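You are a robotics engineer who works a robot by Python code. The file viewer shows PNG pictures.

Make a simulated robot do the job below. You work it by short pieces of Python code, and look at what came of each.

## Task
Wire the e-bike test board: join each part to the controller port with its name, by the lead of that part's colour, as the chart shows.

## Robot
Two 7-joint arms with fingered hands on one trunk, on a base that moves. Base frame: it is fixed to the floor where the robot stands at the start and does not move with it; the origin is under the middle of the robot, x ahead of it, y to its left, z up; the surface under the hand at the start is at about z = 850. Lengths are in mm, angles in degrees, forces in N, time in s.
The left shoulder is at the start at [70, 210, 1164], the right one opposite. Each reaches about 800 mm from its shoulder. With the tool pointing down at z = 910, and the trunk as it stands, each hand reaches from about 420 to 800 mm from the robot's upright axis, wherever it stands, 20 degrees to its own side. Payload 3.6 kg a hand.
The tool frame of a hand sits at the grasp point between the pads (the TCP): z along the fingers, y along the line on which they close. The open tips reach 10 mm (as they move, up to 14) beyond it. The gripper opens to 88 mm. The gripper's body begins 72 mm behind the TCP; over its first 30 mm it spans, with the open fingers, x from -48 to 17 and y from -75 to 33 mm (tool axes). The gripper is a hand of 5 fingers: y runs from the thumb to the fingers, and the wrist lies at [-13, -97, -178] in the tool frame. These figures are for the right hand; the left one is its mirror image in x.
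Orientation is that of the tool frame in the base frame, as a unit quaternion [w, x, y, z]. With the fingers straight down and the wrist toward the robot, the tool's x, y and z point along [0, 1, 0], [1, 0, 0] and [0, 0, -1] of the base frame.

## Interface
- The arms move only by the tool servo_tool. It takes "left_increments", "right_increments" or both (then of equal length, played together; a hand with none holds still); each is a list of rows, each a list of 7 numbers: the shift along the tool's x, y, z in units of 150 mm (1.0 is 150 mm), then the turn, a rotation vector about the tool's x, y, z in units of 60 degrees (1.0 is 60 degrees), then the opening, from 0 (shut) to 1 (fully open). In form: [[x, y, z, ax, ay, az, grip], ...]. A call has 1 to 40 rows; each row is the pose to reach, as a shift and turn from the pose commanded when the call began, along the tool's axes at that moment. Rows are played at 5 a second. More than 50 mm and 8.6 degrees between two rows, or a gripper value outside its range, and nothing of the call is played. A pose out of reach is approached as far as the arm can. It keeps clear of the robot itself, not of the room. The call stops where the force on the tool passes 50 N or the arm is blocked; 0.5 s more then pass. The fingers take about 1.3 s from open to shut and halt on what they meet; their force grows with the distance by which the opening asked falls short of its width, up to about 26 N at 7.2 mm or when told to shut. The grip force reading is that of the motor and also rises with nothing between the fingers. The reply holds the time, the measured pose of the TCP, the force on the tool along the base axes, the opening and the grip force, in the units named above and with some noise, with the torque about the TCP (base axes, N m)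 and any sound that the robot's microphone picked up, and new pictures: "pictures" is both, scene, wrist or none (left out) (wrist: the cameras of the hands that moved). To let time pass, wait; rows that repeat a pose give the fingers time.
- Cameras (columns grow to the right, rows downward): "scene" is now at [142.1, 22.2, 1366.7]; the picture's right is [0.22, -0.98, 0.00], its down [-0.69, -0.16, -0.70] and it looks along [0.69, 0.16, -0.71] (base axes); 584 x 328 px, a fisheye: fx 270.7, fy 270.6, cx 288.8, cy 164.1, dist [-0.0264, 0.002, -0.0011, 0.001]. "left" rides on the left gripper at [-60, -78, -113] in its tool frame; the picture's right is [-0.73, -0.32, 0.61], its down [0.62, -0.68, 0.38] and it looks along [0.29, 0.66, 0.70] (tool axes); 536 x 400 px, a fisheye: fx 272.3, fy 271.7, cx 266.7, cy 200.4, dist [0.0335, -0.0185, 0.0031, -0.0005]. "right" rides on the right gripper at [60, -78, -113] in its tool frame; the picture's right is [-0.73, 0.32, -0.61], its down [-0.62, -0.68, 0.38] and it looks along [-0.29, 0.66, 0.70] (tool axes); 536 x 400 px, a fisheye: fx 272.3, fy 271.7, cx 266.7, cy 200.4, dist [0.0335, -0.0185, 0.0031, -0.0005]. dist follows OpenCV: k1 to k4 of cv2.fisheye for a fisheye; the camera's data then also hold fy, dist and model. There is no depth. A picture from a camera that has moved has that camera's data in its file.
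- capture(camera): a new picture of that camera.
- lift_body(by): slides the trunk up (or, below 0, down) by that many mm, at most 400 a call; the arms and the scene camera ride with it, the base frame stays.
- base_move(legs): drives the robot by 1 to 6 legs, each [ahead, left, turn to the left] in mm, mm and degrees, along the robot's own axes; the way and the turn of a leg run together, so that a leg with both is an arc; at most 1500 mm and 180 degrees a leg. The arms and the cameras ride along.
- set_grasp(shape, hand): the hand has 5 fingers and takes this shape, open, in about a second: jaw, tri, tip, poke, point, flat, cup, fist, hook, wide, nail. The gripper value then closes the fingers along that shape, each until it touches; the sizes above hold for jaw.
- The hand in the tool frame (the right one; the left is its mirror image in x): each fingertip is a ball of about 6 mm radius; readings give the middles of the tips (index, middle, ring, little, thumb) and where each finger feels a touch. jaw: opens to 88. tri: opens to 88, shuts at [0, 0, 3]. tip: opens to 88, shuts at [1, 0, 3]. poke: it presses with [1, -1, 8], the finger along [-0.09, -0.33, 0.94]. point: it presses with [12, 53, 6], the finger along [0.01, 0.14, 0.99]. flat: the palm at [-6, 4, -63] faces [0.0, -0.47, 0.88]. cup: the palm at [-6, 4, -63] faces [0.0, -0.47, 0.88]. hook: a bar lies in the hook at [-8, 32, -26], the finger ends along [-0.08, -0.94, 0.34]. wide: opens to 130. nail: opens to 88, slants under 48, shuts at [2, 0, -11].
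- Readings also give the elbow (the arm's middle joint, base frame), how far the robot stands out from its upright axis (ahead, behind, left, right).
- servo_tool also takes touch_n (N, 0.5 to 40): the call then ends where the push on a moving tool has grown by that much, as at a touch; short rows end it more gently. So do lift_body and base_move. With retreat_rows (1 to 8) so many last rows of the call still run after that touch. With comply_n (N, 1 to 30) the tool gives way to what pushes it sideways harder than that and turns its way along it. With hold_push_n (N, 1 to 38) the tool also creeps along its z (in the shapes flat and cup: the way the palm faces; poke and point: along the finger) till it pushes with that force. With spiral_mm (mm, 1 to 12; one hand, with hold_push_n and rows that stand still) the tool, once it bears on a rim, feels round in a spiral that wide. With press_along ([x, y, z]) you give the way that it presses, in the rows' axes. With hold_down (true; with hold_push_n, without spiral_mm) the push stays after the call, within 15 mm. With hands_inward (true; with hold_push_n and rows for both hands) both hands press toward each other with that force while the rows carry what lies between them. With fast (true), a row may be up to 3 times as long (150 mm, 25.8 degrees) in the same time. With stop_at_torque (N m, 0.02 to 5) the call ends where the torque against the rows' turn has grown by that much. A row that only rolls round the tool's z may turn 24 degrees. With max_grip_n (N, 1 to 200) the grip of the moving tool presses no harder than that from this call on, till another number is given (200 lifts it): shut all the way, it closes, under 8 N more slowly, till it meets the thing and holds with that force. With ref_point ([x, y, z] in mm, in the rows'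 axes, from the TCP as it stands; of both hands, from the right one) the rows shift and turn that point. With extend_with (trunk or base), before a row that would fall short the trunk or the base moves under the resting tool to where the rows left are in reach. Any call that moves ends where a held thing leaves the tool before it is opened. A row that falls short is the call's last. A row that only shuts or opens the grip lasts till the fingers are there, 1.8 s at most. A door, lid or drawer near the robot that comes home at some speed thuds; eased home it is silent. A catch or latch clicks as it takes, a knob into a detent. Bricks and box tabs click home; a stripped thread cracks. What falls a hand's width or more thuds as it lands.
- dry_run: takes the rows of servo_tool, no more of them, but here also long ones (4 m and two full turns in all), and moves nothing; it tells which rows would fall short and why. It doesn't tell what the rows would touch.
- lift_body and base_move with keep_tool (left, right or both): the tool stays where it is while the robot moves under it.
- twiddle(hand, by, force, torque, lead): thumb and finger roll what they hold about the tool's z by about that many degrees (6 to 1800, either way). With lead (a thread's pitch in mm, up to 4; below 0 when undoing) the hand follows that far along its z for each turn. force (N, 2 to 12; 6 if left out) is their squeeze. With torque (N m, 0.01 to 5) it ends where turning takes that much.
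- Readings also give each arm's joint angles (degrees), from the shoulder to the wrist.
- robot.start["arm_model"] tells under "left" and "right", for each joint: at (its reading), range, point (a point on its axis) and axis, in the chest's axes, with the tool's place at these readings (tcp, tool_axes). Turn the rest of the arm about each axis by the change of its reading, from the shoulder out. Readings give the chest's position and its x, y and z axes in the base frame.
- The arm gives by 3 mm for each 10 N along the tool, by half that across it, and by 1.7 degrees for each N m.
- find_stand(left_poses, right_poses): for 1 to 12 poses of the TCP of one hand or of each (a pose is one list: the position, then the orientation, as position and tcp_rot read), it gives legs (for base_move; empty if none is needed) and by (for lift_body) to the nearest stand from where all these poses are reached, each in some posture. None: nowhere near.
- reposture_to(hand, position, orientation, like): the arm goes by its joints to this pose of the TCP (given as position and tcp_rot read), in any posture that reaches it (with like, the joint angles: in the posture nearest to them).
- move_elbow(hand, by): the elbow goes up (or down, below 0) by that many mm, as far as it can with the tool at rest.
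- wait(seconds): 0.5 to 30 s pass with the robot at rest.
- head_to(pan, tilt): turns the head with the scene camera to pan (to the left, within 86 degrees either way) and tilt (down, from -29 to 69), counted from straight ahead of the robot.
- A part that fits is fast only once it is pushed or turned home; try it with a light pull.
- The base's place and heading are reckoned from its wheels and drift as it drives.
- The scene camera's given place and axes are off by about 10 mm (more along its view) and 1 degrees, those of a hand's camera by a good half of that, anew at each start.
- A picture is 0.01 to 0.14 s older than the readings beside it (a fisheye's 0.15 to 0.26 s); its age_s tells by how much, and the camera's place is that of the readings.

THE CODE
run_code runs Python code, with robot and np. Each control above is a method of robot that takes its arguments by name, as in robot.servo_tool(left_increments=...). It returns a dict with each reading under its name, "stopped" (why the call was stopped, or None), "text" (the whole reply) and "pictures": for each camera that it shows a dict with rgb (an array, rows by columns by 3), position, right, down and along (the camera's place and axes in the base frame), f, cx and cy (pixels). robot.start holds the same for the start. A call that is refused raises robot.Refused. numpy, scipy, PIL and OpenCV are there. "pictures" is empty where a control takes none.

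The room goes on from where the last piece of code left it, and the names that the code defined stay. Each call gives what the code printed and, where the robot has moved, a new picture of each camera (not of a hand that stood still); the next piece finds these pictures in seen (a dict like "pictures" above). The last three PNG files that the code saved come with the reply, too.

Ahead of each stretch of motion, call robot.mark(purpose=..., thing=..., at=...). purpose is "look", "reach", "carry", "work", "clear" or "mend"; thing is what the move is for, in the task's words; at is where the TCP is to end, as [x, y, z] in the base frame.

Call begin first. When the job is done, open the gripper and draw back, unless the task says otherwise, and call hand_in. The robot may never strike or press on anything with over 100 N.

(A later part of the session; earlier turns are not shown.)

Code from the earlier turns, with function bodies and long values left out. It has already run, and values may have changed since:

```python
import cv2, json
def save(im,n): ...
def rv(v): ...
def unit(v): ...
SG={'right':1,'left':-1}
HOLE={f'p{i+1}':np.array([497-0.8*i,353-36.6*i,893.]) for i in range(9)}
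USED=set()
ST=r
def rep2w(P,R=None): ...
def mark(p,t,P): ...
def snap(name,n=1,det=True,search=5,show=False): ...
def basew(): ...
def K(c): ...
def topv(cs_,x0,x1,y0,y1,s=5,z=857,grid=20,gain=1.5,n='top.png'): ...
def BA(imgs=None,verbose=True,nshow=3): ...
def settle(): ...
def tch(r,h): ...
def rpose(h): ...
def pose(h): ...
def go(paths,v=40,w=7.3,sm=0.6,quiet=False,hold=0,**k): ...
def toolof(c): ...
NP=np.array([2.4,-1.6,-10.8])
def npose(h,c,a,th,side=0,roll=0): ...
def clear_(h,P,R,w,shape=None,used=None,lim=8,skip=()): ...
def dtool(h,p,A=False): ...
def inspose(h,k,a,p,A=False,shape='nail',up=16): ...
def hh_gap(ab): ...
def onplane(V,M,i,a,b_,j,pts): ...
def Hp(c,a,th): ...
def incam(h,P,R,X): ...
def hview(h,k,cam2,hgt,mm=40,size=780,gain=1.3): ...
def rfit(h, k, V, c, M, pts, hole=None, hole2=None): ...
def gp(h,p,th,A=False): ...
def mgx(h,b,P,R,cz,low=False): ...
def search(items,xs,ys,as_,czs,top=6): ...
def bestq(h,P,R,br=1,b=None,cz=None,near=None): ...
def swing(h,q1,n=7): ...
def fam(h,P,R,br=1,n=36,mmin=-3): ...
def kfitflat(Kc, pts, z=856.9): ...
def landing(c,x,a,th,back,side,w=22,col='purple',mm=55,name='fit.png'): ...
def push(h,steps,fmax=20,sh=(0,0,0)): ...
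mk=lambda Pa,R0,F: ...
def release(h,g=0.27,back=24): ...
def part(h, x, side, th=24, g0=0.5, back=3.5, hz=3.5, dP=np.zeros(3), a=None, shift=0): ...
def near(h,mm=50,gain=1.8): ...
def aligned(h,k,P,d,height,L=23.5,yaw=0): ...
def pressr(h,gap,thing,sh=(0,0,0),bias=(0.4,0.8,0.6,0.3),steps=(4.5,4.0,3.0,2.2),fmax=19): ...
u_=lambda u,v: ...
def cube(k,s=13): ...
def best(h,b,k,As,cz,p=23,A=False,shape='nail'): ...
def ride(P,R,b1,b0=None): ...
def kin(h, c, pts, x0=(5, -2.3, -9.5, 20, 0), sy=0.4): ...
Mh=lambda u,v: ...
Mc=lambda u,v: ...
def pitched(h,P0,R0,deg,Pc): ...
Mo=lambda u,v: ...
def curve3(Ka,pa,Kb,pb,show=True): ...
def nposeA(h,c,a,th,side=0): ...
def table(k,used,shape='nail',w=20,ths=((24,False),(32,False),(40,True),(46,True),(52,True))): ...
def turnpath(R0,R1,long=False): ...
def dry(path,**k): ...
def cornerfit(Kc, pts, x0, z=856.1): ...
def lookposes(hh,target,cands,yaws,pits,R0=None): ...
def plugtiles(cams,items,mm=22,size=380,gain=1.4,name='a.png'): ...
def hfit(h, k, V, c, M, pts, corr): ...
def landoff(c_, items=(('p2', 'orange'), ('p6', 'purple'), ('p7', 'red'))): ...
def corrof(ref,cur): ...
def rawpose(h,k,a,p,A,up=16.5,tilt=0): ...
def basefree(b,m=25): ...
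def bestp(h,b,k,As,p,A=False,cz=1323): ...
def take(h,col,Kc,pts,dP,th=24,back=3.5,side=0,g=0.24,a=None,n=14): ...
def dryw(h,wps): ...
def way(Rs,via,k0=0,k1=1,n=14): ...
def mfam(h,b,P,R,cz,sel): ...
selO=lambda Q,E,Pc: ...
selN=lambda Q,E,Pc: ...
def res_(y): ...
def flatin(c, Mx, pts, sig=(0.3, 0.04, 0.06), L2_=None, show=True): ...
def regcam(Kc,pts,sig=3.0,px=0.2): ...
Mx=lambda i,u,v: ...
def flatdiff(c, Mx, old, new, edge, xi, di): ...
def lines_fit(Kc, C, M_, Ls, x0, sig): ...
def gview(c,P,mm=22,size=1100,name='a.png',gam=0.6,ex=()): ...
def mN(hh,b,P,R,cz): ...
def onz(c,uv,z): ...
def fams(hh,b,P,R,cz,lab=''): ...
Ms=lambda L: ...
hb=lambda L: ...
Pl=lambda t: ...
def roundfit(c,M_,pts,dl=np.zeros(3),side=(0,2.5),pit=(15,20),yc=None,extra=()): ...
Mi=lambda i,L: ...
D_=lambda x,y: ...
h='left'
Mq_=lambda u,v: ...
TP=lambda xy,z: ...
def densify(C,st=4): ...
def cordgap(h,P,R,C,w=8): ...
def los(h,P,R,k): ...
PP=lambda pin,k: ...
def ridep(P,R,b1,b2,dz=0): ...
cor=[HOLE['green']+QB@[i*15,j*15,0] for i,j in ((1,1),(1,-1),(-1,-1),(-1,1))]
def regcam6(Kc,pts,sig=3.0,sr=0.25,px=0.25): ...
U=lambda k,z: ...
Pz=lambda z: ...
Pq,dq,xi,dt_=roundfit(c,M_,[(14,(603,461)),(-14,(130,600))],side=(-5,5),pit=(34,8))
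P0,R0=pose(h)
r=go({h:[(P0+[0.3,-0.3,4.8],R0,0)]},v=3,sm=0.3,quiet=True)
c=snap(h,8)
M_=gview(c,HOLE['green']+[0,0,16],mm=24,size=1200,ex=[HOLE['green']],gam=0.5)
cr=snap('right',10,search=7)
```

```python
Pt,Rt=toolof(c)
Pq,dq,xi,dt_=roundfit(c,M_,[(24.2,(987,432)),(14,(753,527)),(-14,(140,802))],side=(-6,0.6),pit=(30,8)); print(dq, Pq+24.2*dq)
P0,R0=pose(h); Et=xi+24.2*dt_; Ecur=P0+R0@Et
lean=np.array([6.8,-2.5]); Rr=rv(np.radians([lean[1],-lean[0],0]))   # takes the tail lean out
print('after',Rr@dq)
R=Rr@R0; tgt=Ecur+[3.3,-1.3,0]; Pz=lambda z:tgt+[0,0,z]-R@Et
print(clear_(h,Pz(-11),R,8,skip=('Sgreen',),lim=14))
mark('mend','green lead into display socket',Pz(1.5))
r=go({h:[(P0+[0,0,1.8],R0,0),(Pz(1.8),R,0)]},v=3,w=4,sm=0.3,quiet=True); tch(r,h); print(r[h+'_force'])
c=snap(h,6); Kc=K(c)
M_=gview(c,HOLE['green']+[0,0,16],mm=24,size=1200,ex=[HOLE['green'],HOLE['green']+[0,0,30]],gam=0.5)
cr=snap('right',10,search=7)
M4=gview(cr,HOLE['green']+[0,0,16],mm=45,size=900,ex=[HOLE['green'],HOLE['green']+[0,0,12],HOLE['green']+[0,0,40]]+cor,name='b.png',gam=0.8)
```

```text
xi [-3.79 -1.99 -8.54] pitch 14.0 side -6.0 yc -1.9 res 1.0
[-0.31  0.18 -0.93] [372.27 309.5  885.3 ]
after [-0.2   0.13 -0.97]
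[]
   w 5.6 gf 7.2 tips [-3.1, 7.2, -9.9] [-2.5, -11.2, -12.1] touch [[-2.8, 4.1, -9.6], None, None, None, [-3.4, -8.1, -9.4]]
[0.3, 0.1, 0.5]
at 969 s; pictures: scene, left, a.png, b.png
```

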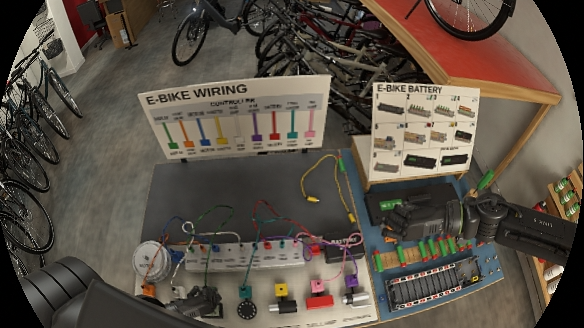

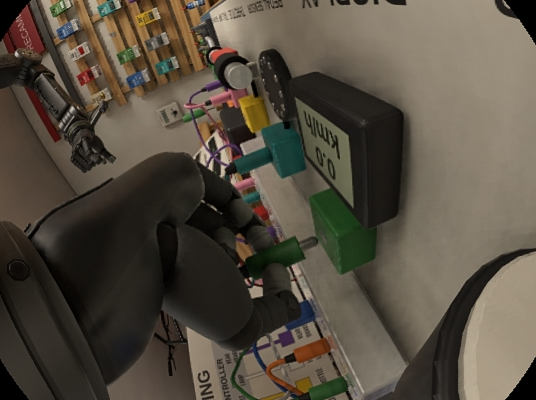

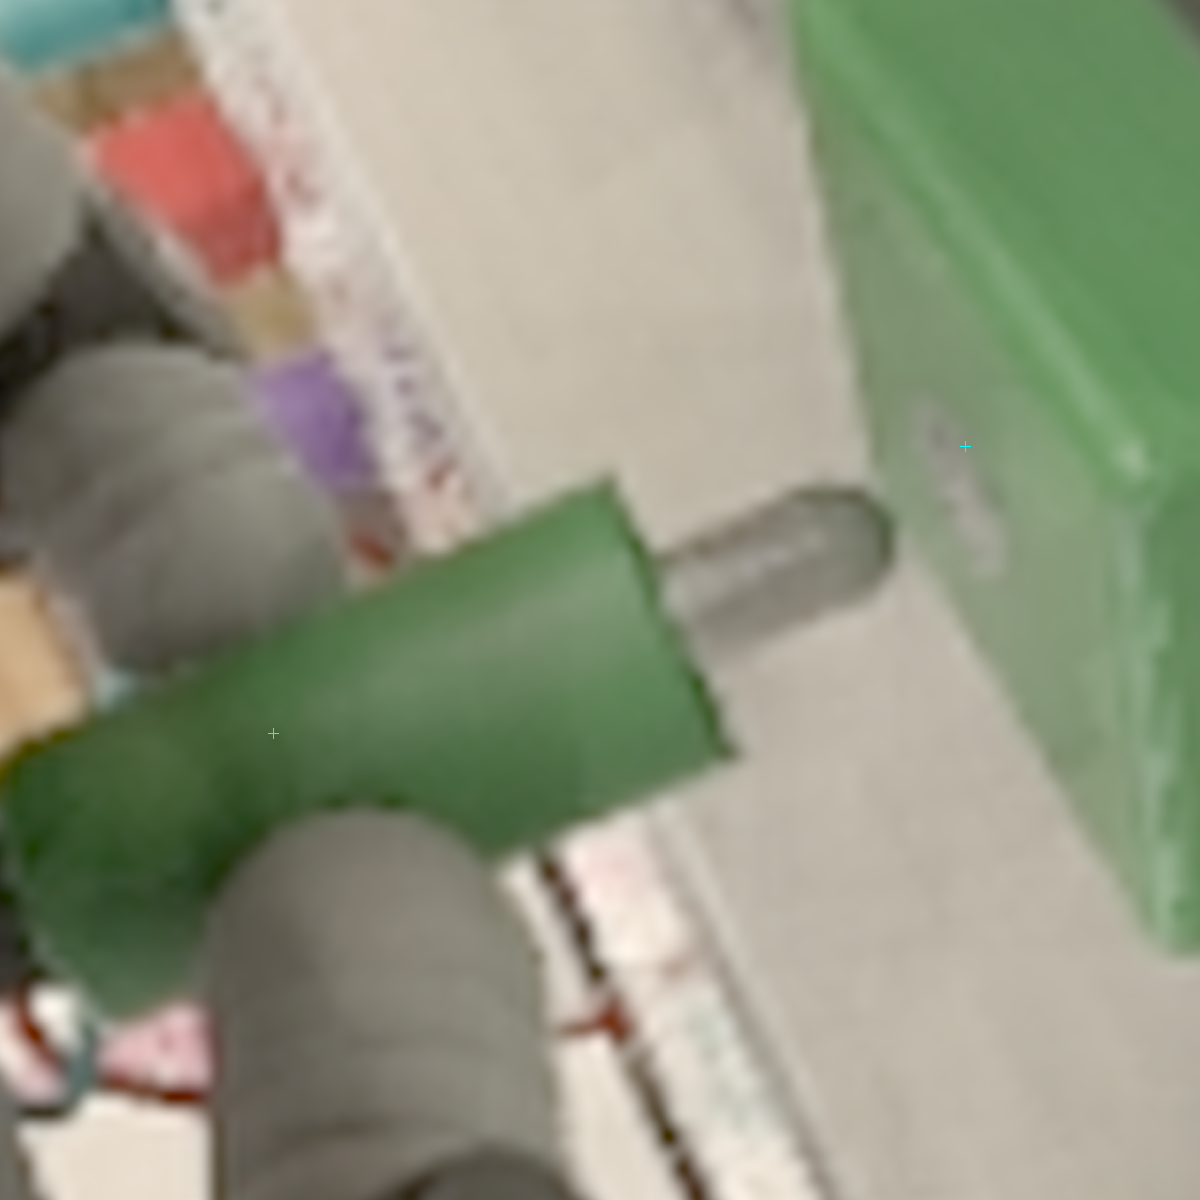

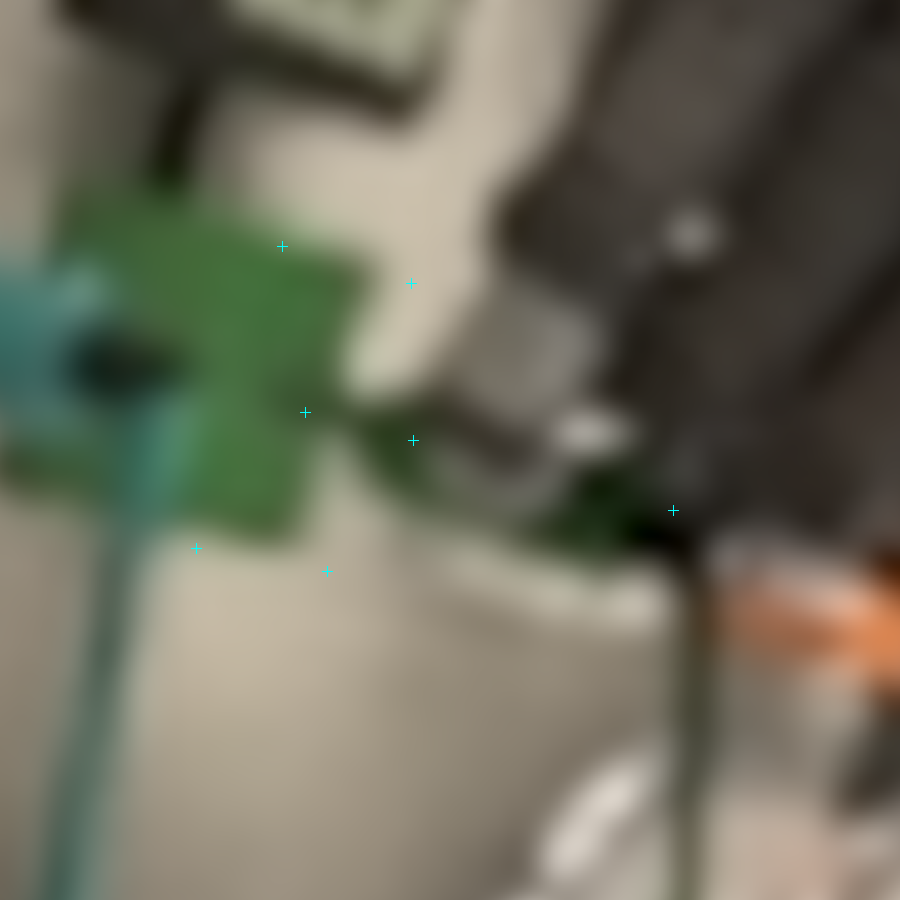

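```python
P0,R0=pose(h); mark('work','green lead into display socket',P0+[0,0,-13])
r=go({h:[(P0+[-0.5,0,-2],R0,0),(P0+[-0.8,0.1,-7.5],R0,0)]},v=2.0,sm=0.3,touch_n=4); tch(r,h)
c=snap(h,4); Kc=K(c)
M_=gview(c,HOLE['green']+[0,0,13],mm=24,size=1000,ex=[HOLE['green'],HOLE['green']+[0,0,30]],gam=0.5)
```

```text
t 970.8 stopped: None | base [98.9, 131.3, -20.7] chest z 1404.4
  >> left_touch [[-1.6, 4.0, -9.3], None, None, None, [-3.0, -7.9, -9.5]]
  >> left joints allow a turn about the tool's z of [70.0, -120.0]
  left [389.63 300.03 904.46] F [0.8, -0.2, 2.7] w 6.0 gf 15.1 q [ -44   52  -32  101 -140  -35   89]
   w 6.0 gf 15.1 tips [-3.1, 7.2, -9.9] [-1.0, -11.6, -11.8] touch [[-1.6, 4.0, -9.3], None, None, None, [-3.0, -7.9, -9.5]]
at 971 s; pictures: scene, left, a.png
```

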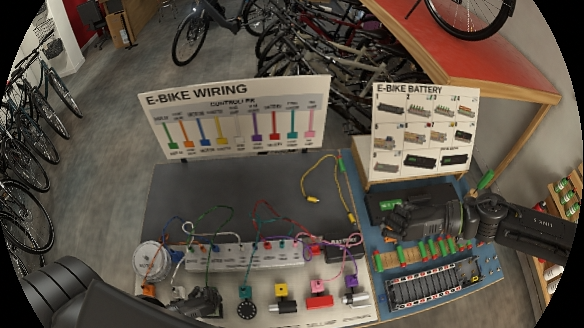

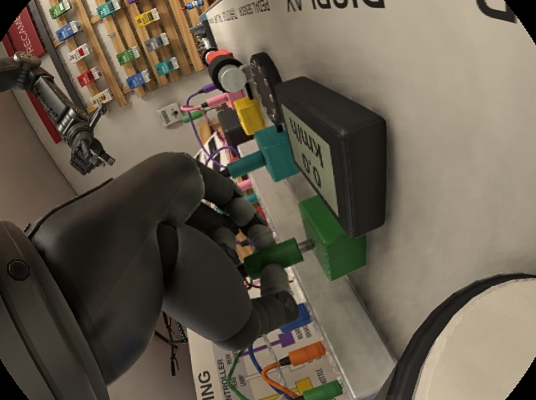

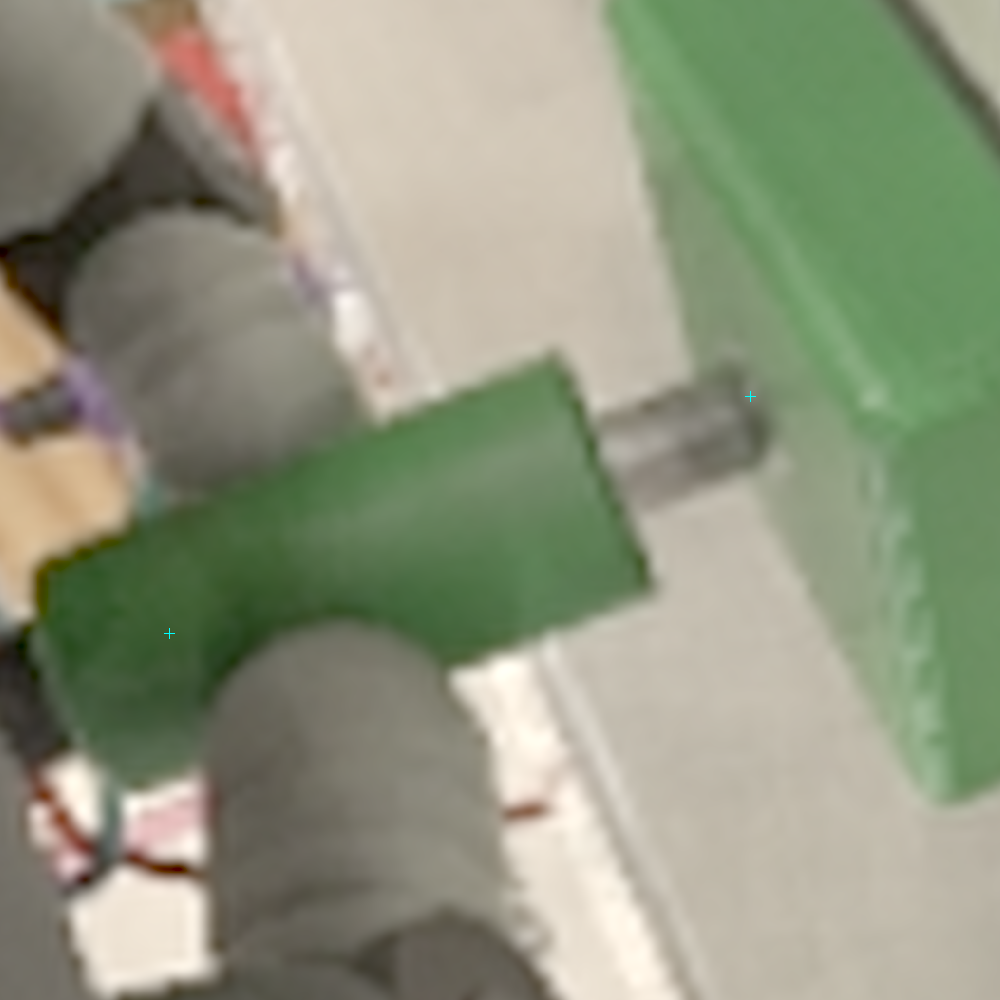

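```python
sn=push(h,(3.0,2.8,2.4),fmax=18,sh=(0.1,0.35,0))
c=snap(h,3); Kc=K(c); print(ST[h+'_fingertips'][0],ST[h+'_touch'])
M_=gview(c,HOLE['green']+[0,0,13],mm=24,size=1000,ex=[HOLE['green'],HOLE['green']+[0,0,30]],gam=0.5)
```

```text
push [389.4 300.6 902.8] F [ 0.5 -1.3  8.2] w 5.5 thumb [-1.5, -11.2, -11.8]  
  push [389.6 300.4 900.9] F [ 1.1 -0.5 11.6] w 6.1 thumb [0.1, -11.0, -12.0]  
  push [389.1 299.8 899.1] F [ 0.2 -1.5 15.3] w 6.3 thumb [0.1, -11.0, -12.0]  
[-2.4, 8.0, -10.0] [[-1.5, 4.7, -9.3], None, None, None, [-0.2, -7.4, -10.0]]
at 974 s; pictures: scene, left, a.png
```

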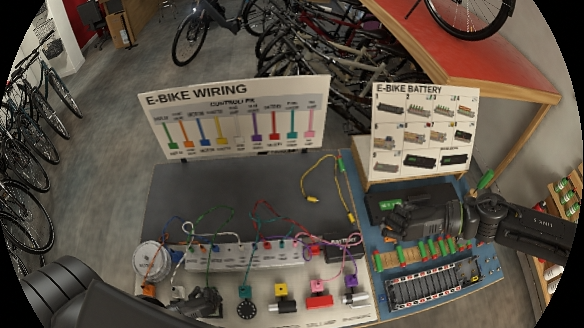

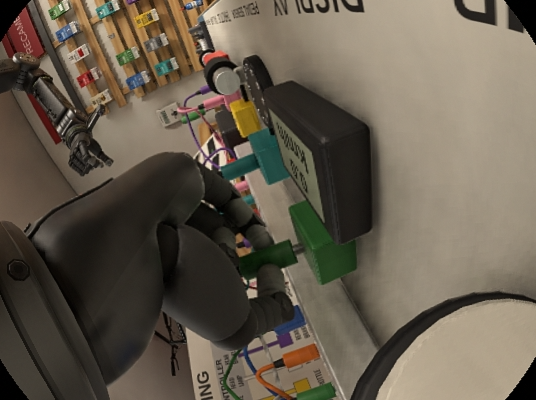

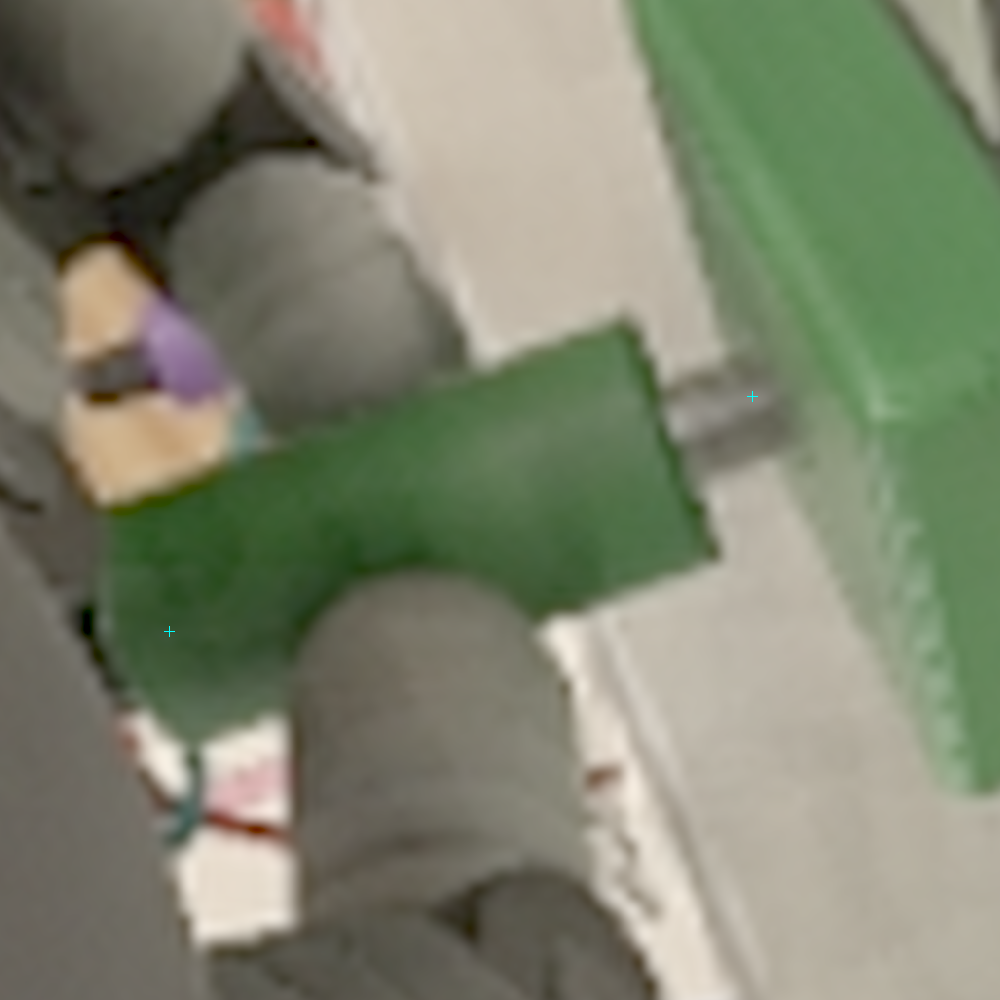

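```python
def twistp(h,k,deg,dz,sh=(0,0,0),fmax=23):
    P0,R0=pose(h); C=P0+R0@(NP*[SG[h],1,1]); C[:2]=C[:2]; Rz=rv([0,0,np.radians(deg)]); F0=ST[h+'_force'][2]
    r=go({h:[(C+Rz@(P0-C)+np.array(sh,float)+[0,0,-dz],Rz@R0,0)]},v=1.3,w=1.8,sm=0.3,hold=1,quiet=True,touch_n=max(2,fmax-F0))
    sn='snap' in r['text'] or 'click' in r['text']
    print('  twist',np.round(rep2w(*rpose(h))[0],1),'F',r[h+'_force'],'w',r[h+'_gripper_width'],'thumb',r[h+'_fingertips'][4],'SNAP' if sn else '',(r['stopped'] or '')[:20]); return sn
sn=twistp(h,'green',5,2.0,sh=(0.2,0.5,0))
c=snap(h,3); Kc=K(c); print(ST[h+'_fingertips'][0],ST[h+'_touch'])
M_=gview(c,HOLE['green']+[0,0,13],mm=24,size=1000,ex=[HOLE['green'],HOLE['green']+[0,0,30]],gam=0.5)
```

```text
twist [389.2 302.3 897.8] F [0.4, -1.7, 16.7] w 6.6 thumb [0.1, -11.0, -12.0]  
[-1.9, 7.7, -10.4] [[-2.5, 4.9, -8.8], None, None, None, [0.2, -7.7, -11.2]]
at 976 s; pictures: scene, left, a.png
```

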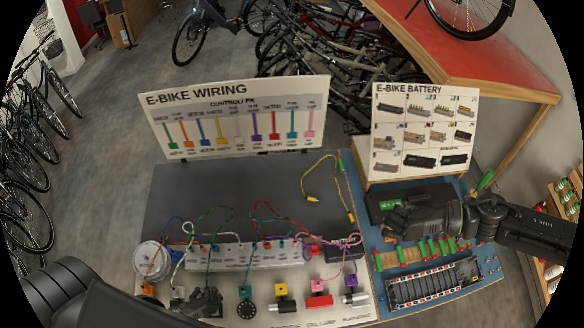

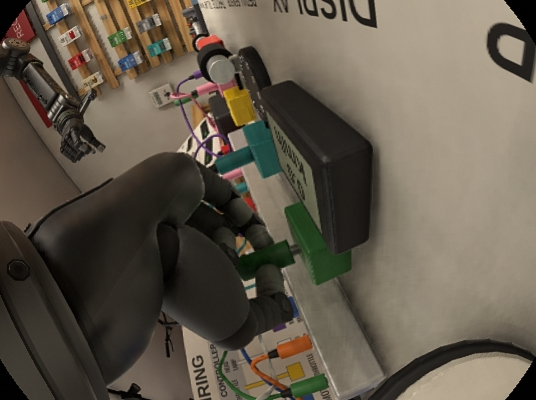

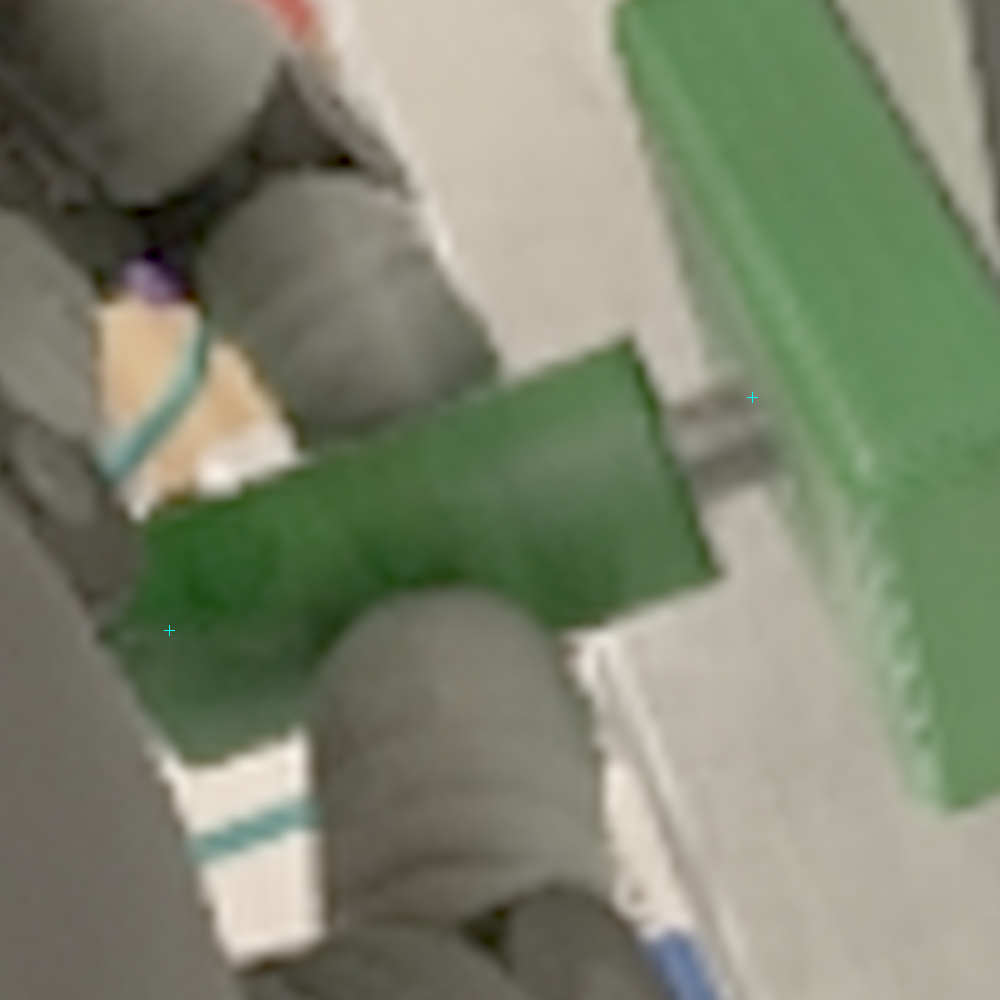

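```python
P0,R0=pose(h); C=P0+R0@(NP*[SG[h],1,1]); Rz=rv([0,0,np.radians(4)])
r=go({h:[(C+Rz@(P0-C)+[0.1,0.4,-2.4],Rz@R0,0)]},v=1.2,w=1.6,sm=0.3,hold=1,quiet=True,touch_n=8,max_grip_n=21)
print(r['text'][:200].replace('\n',' | ')); print('snap' in r['text'],r[h+'_force']); tch(r,h)
c=snap(h,3); Kc=K(c)
M_=gview(c,HOLE['green']+[0,0,13],mm=24,size=1000,ex=[HOLE['green'],HOLE['green']+[0,0,30]],gam=0.5)
```

```text
time: 976.7 | left_position: [391.3, 300.8, 894.5] | left_tcp_rot: [0.026, 0.852, -0.021, 0.523] | left_force: [-1.0, -2.1, 11.7] | left_moment: [-0.01, 0.12, 0.0] | left_gripper_width: 6.2 | left_grasp_force: 20
True [-1.0, -2.1, 11.7]
   w 6.2 gf 20.5 tips [-3.4, 7.4, -10.1] [-1.4, -11.3, -11.7] touch [[-3.0, 5.4, -8.9], None, None, None, [-1.3, -7.6, -11.2]]
at 977 s; pictures: scene, left, a.png
```

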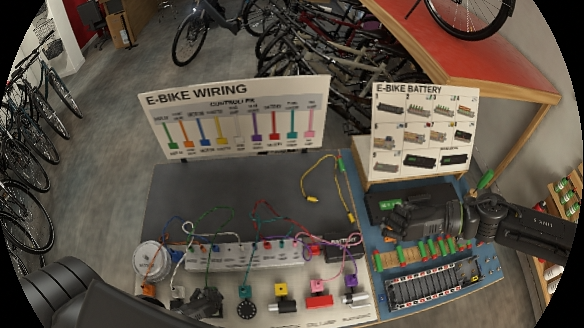

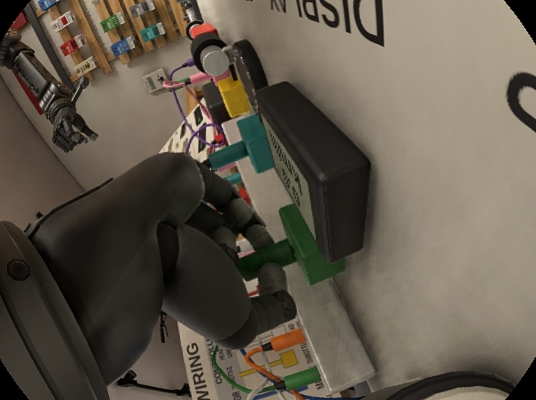

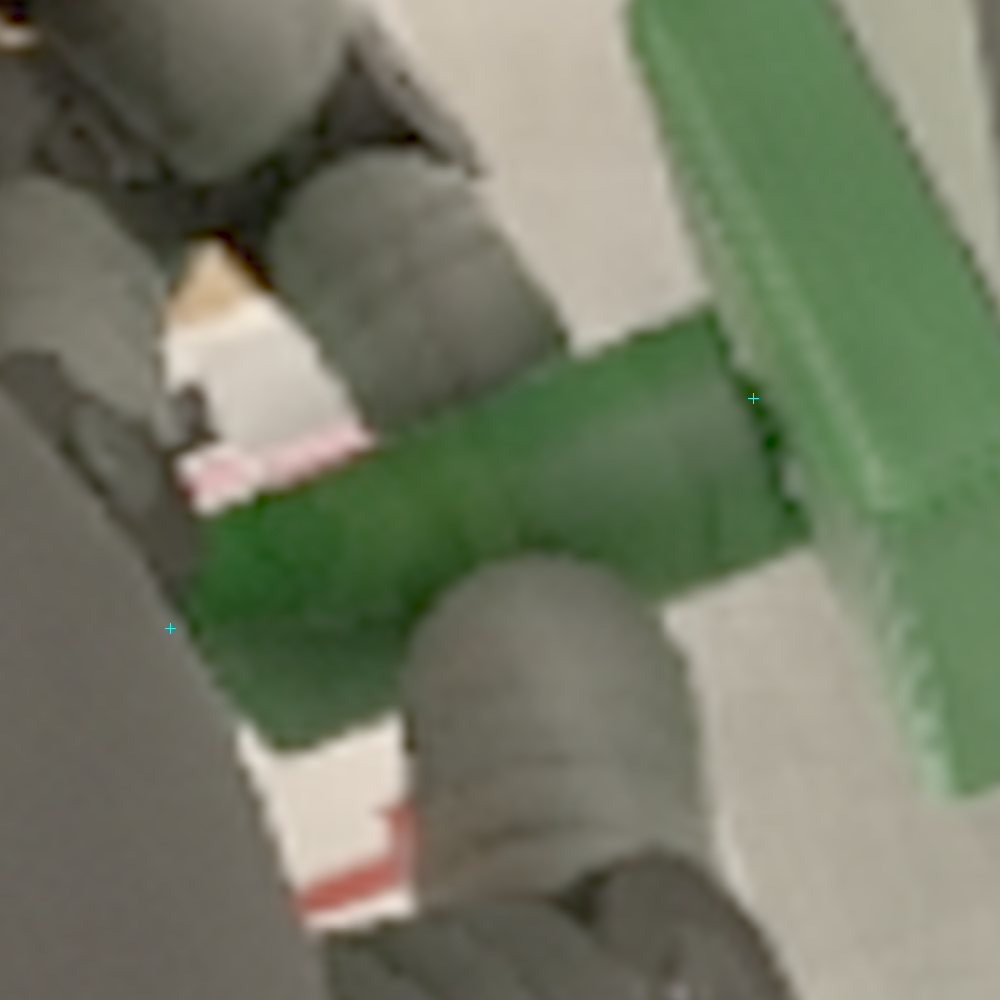

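```python
sn=push(h,(1.4,),fmax=17,sh=(-0.3,-0.2,0))
c=snap(h,4); Kc=K(c)
M_=gview(c,HOLE['green']+[0,0,13],mm=24,size=1000,ex=[HOLE['green'],HOLE['green']+[0,0,30]],gam=0.5)
```

```text
t 978.0 stopped: stopped in row 4 (left hand): the force on the tool changed by as much as was asked; the commanded pose now lies on the row's line, as far along as the tool got | base [98.9, 131.4, -20.7] chest z 1403.3
  >> left_touch [[-3.0, 4.7, -9.1], None, None, None, [-1.7, -7.8, -9.8]]
  >> left joints allow a turn about the tool's z of [70.0, -110.0]
  >> stopped in row 4 (left hand) the force on the tool changed by as much as was asked; the commanded pose now lies on the row's line, as far along as the tool got
  left [390.87 304.32 895.  ] F [-0.4, -0.3, 5.5] w 5.9 gf 20.8 q [ -46   45  -29   99 -135  -35   84]
  push [390.9 304.3 895. ] F [-0.4 -0.3  5.5] w 5.9 thumb [-2.1, -11.0, -12.0]  stopped in row 4 (le
at 978 s; pictures: scene, a.png
```

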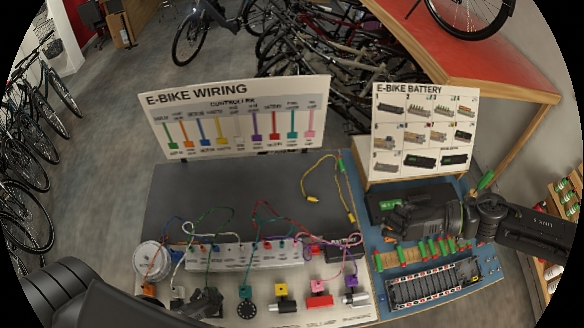

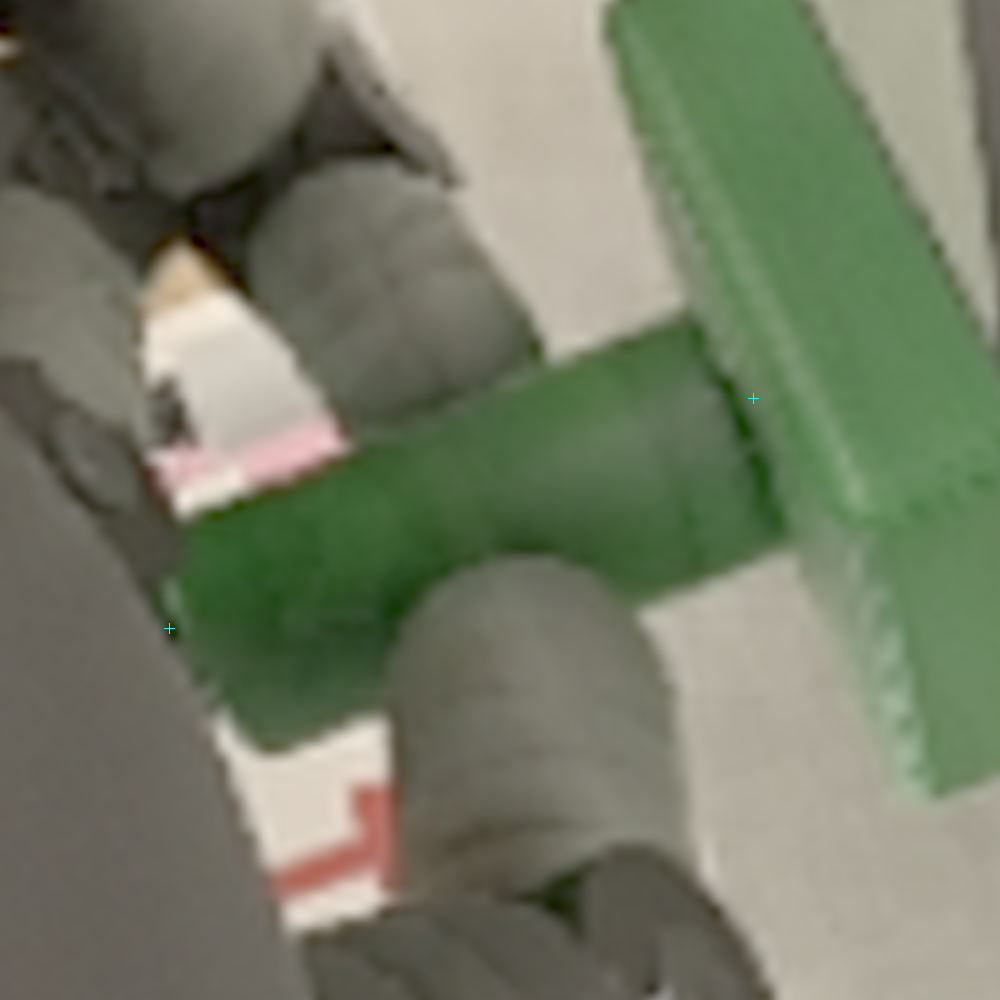

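```python
r=release(h,g=0.24); USED.add('green')
P0,R0=pose(h); fw=unit(R0[:,2]*[1,1,0])
Pc=P0-fw*16+[0,0,12]; Pd=P0-fw*22+[0,0,48]
mark('clear','green plug',Pd)
r=go({h:[(Pc,R0,0.24),(Pd,R0,0.24)]},v=10)
c=snap(h,4); cs=snap('scene',8); BA(verbose=False)
M_=gview(c,HOLE['green']+[0,0,16],mm=30,size=800,ex=[HOLE['green'],HOLE['green']+[0,0,27]],gam=0.6)
topv([cs],500,860,-220,140,s=3,z=856)
```

```text
w 20.8 gf 0.0 tips [-1.7, 16.5, -9.7] [-2.3, -17.3, -10.7] touch [None, [7.2, 0.8, -21.1], None, None, None]
   F [-2.6, -0.7, 1.6] None
t 981.9 stopped: None | base [98.9, 131.3, -20.7] chest z 1404.5
  >> left joints allow a turn about the tool's z of [70.0, -130.0]
  left [368.37 305.53 944.49] F [0.3, 0.8, 0.2] w 20.4 gf 0.2 q [ -58   48  -22  112 -130  -34   77]
at 982 s; pictures: scene, left, a.png, top.png
```

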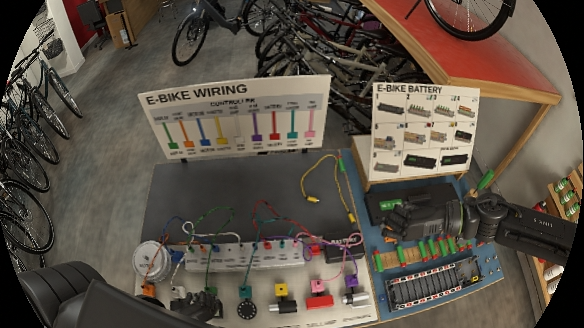

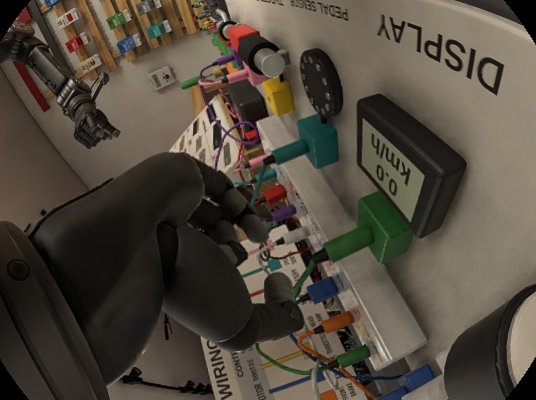

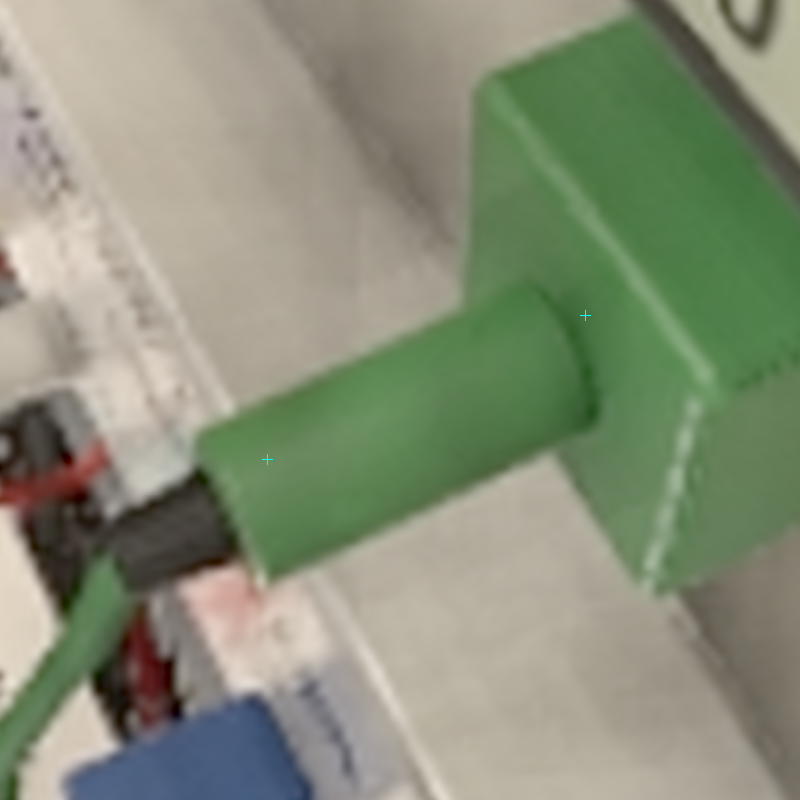

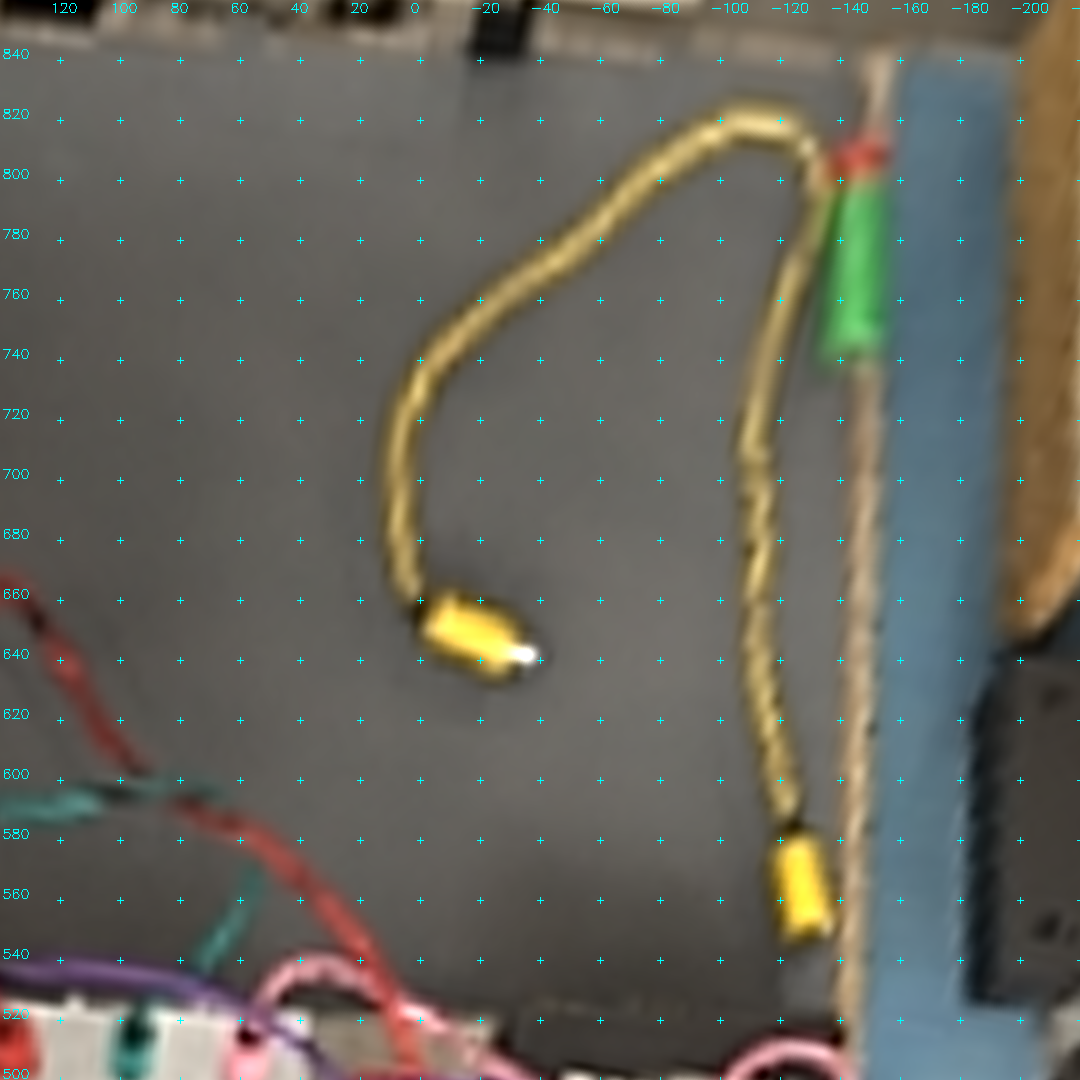

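```python
for p,up in ((25,17.5),(28,17.5),(32,17.5),(28,20)):
  for a in (-100,-92,-85,-78,-70):
    P,R=inspose(h,'p4',a,p,up=up)
    print(p,up,a,clear_(h,P,R,8,lim=7),los(h,P,R,'p4'))
b=basew()
for cz in (1404,1350,1300):
    P,R=npose(h,[649,-14,854.3],250,29); fams(h,b,P,R,cz,'Y1 %d'%cz)
    P,R=inspose(h,'p4',-83,29,up=17.5); fams(h,b,P,R,cz,'p4 %d'%cz)
```

```text
25 17.5 -100 [(-7.0, 'plug_p2', 'palm'), (4.1, 'plug_p3', 'palm')] ([589, 345, 905], [(3.6, 'ctrl'), (14.1, 'plug_p3')])
25 17.5 -92 [(-5.5, 'plug_p2', 'palm')] ([574, 357, 905], [(3.6, 'ctrl'), (10.4, 'plug_p3')])
25 17.5 -85 [(-2.8, 'plug_p2', 'palm'), (5.6, 'plug_p3', 'thenar')] ([560, 366, 905], [(3.6, 'ctrl'), (7.1, 'plug_p3')])
25 17.5 -78 [(-4.3, 'plug_p2', 'thenar'), (3.8, 'plug_p3', 'th3')] ([544, 373, 905], [(3.6, 'ctrl'), (3.8, 'plug_p3')])
25 17.5 -70 [(-7.3, 'plug_p2', 'thenar'), (0.0, 'plug_p3', 'th3'), (1.1, 'ctrl', 'cam')] ([525, 379, 905], [(-0.2, 'plug_p3'), (3.6, 'ctrl')])
28 17.5 -100 [(-3.6, 'plug_p2', 'palm'), (4.9, 'plug_p3', 'palm')] ([589, 345, 911], [(4.5, 'ctrl'), (14.0, 'plug_p3')])
28 17.5 -92 [(-1.9, 'plug_p2', 'palm')] ([574, 357, 911], [(4.5, 'ctrl'), (10.4, 'plug_p3')])
28 17.5 -85 [(0.7, 'plug_p2', 'palm'), (6.9, 'plug_p3', 'thenar')] ([560, 366, 911], [(4.5, 'ctrl'), (7.1, 'plug_p3')])
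28 17.5 -78 [(-1.6, 'plug_p2', 'thenar'), (5.0, 'plug_p3', 'th3')] ([544, 374, 911], [(3.7, 'plug_p3'), (4.5, 'ctrl')])
28 17.5 -70 [(-4.2, 'plug_p2', 'thenar'), (1.3, 'plug_p3', 'th3'), (5.1, 'ctrl', 'cam')] ([525, 379, 911], [(-0.2, 'plug_p3'), (4.5, 'ctrl')])
32 17.5 -100 [(1.0, 'plug_p2', 'palm'), (6.4, 'plug_p3', 'palm')] ([589, 345, 920], [(5.7, 'ctrl'), (14.0, 'plug_p3')])
32 17.5 -92 [(2.9, 'plug_p2', 'palm')] ([574, 357, 920], [(5.7, 'ctrl'), (10.4, 'plug_p3')])
32 17.5 -85 [(5.4, 'plug_p2', 'palm')] ([560, 366, 920], [(5.7, 'ctrl'), (7.1, 'plug_p3')])
32 17.5 -78 [(2.1, 'plug_p2', 'thenar'), (6.1, 'plug_p3', 'thenar')] ([544, 373, 920], [(3.7, 'plug_p3'), (5.7, 'ctrl')])
32 17.5 -70 [(-0.2, 'plug_p2', 'thenar'), (3.3, 'plug_p3', 'th3')] ([525, 379, 920], [(-0.2, 'plug_p3'), (5.7, 'ctrl')])
28 20 -100 [(-1.5, 'plug_p2', 'palm'), (6.4, 'plug_p3', 'palm')] ([589, 345, 914], [(4.9, 'ctrl'), (14.0, 'plug_p3')])
28 20 -92 [(0.3, 'plug_p2', 'palm')] ([574, 357, 914], [(4.9, 'ctrl'), (10.4, 'plug_p3')])
28 20 -85 [(3.0, 'plug_p2', 'palm')] ([560, 366, 914], [(4.9, 'ctrl'), (7.1, 'plug_p3')])
28 20 -78 [(-0.1, 'plug_p2', 'thenar'), (6.7, 'plug_p3', 'th3')] ([544, 374, 914], [(3.7, 'plug_p3'), (4.9, 'ctrl')])
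28 20 -70 [(-2.4, 'plug_p2', 'thenar'), (3.1, 'plug_p3', 'th3'), (6.9, 'ctrl', 'cam')] ([525, 379, 914], [(-0.2, 'plug_p3'), (4.9, 'ctrl')])
Y1 1404 | out+ m31 [36, 13, -68, 43, -133, 12, -137] | out- m31 [32, 10, -53, 43, 48, -16, 27]
p4 1404 | out+ m17 [55, 52, -125, 70, -2, 63, -44] | out- m12 [28, 55, -77, 70, 146, -68, 154]
Y1 1350 | out+ m17 [30, 17, -51, 63, -147, 28, -135] | out- m46 [49, 24, -91, 63, 22, -18, 91]
p4 1350 | out+ m21 [61, 62, -121, 84, -10, 60, -36] | out- m11 [29, 64, -76, 84, 146, -65, 160]
Y1 1300 | out+ m14 [35, 25, -60, 75, -149, 34, -121] | out- m52 [54, 29, -93, 75, 25, -25, 93]
p4 1300 | out+ m21 [60, 70, -111, 94, -20, 60, -24] | out- m10 [44, 71, -90, 94, 152, -62, 162]
at 982 s; pictures: none, as the robot has not moved
```

```python
import linecache,re
ks=sorted([k for k in linecache.cache if k.startswith('code')],key=lambda s:int(s[4:]))
print(len(ks),ks[0],ks[-1])
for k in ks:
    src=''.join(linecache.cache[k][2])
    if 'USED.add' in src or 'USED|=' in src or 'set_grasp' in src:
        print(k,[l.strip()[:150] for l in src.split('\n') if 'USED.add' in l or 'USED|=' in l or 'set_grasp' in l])
```

```text
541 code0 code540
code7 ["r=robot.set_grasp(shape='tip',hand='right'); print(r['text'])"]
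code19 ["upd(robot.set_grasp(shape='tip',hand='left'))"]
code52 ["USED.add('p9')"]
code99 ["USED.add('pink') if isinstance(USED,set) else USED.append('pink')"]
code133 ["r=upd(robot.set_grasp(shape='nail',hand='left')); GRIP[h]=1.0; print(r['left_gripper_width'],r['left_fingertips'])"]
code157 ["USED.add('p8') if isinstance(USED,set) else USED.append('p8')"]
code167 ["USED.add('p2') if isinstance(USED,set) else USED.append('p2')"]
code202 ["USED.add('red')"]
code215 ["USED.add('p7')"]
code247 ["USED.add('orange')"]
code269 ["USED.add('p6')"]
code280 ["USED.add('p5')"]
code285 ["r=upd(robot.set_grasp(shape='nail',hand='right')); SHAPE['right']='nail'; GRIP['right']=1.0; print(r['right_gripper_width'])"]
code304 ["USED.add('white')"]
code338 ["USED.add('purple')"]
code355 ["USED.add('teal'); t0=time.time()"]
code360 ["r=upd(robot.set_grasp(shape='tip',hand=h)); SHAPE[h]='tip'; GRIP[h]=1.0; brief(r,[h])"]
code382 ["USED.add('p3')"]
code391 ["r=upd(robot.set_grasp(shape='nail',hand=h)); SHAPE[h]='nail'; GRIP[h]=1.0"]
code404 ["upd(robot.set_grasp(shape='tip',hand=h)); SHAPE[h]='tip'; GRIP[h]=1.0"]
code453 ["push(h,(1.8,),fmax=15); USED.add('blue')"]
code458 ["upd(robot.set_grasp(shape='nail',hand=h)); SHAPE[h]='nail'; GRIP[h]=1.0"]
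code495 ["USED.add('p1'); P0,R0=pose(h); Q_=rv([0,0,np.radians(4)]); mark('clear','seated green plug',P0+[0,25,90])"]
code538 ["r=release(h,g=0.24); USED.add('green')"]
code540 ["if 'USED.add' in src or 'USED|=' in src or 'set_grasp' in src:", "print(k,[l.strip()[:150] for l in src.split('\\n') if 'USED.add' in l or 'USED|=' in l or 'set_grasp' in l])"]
at 982 s; pictures: none, as the robot has not moved
```

```python
cs=snap('scene',16); cl=snap('left',10); cr=snap('right',10); BA(verbose=False)
def crop(c,x0,x1,y0,y1,k,name,gam=0.65):
    im=np.asarray(c['rgb'],np.float32)[y0:y1,x0:x1]; im=cv2.resize(im,None,fx=k,fy=k,interpolation=cv2.INTER_LANCZOS4)
    save(np.clip(255*(np.clip(im,0,255)/220)**gam,0,255).astype(np.uint8),name); return lambda u,v:np.array([x0+(u+0.5)/k-0.5,y0+(v+0.5)/k-0.5])
MS=crop(cs,140,330,190,310,8,'s.png'); ML=crop(cl,200,440,140,400,5,'l.png'); MR=crop(cr,110,260,40,230,7,'r.png')
print(K(cs)['position'],K(cl)['position'],K(cr)['position'])
```

```text
[ 231.75  119.14 1595.22] [243.17 383.35 944.2 ] [ 357.59 -230.97 1144.24]
at 982 s; pictures: s.png, l.png, r.png
```

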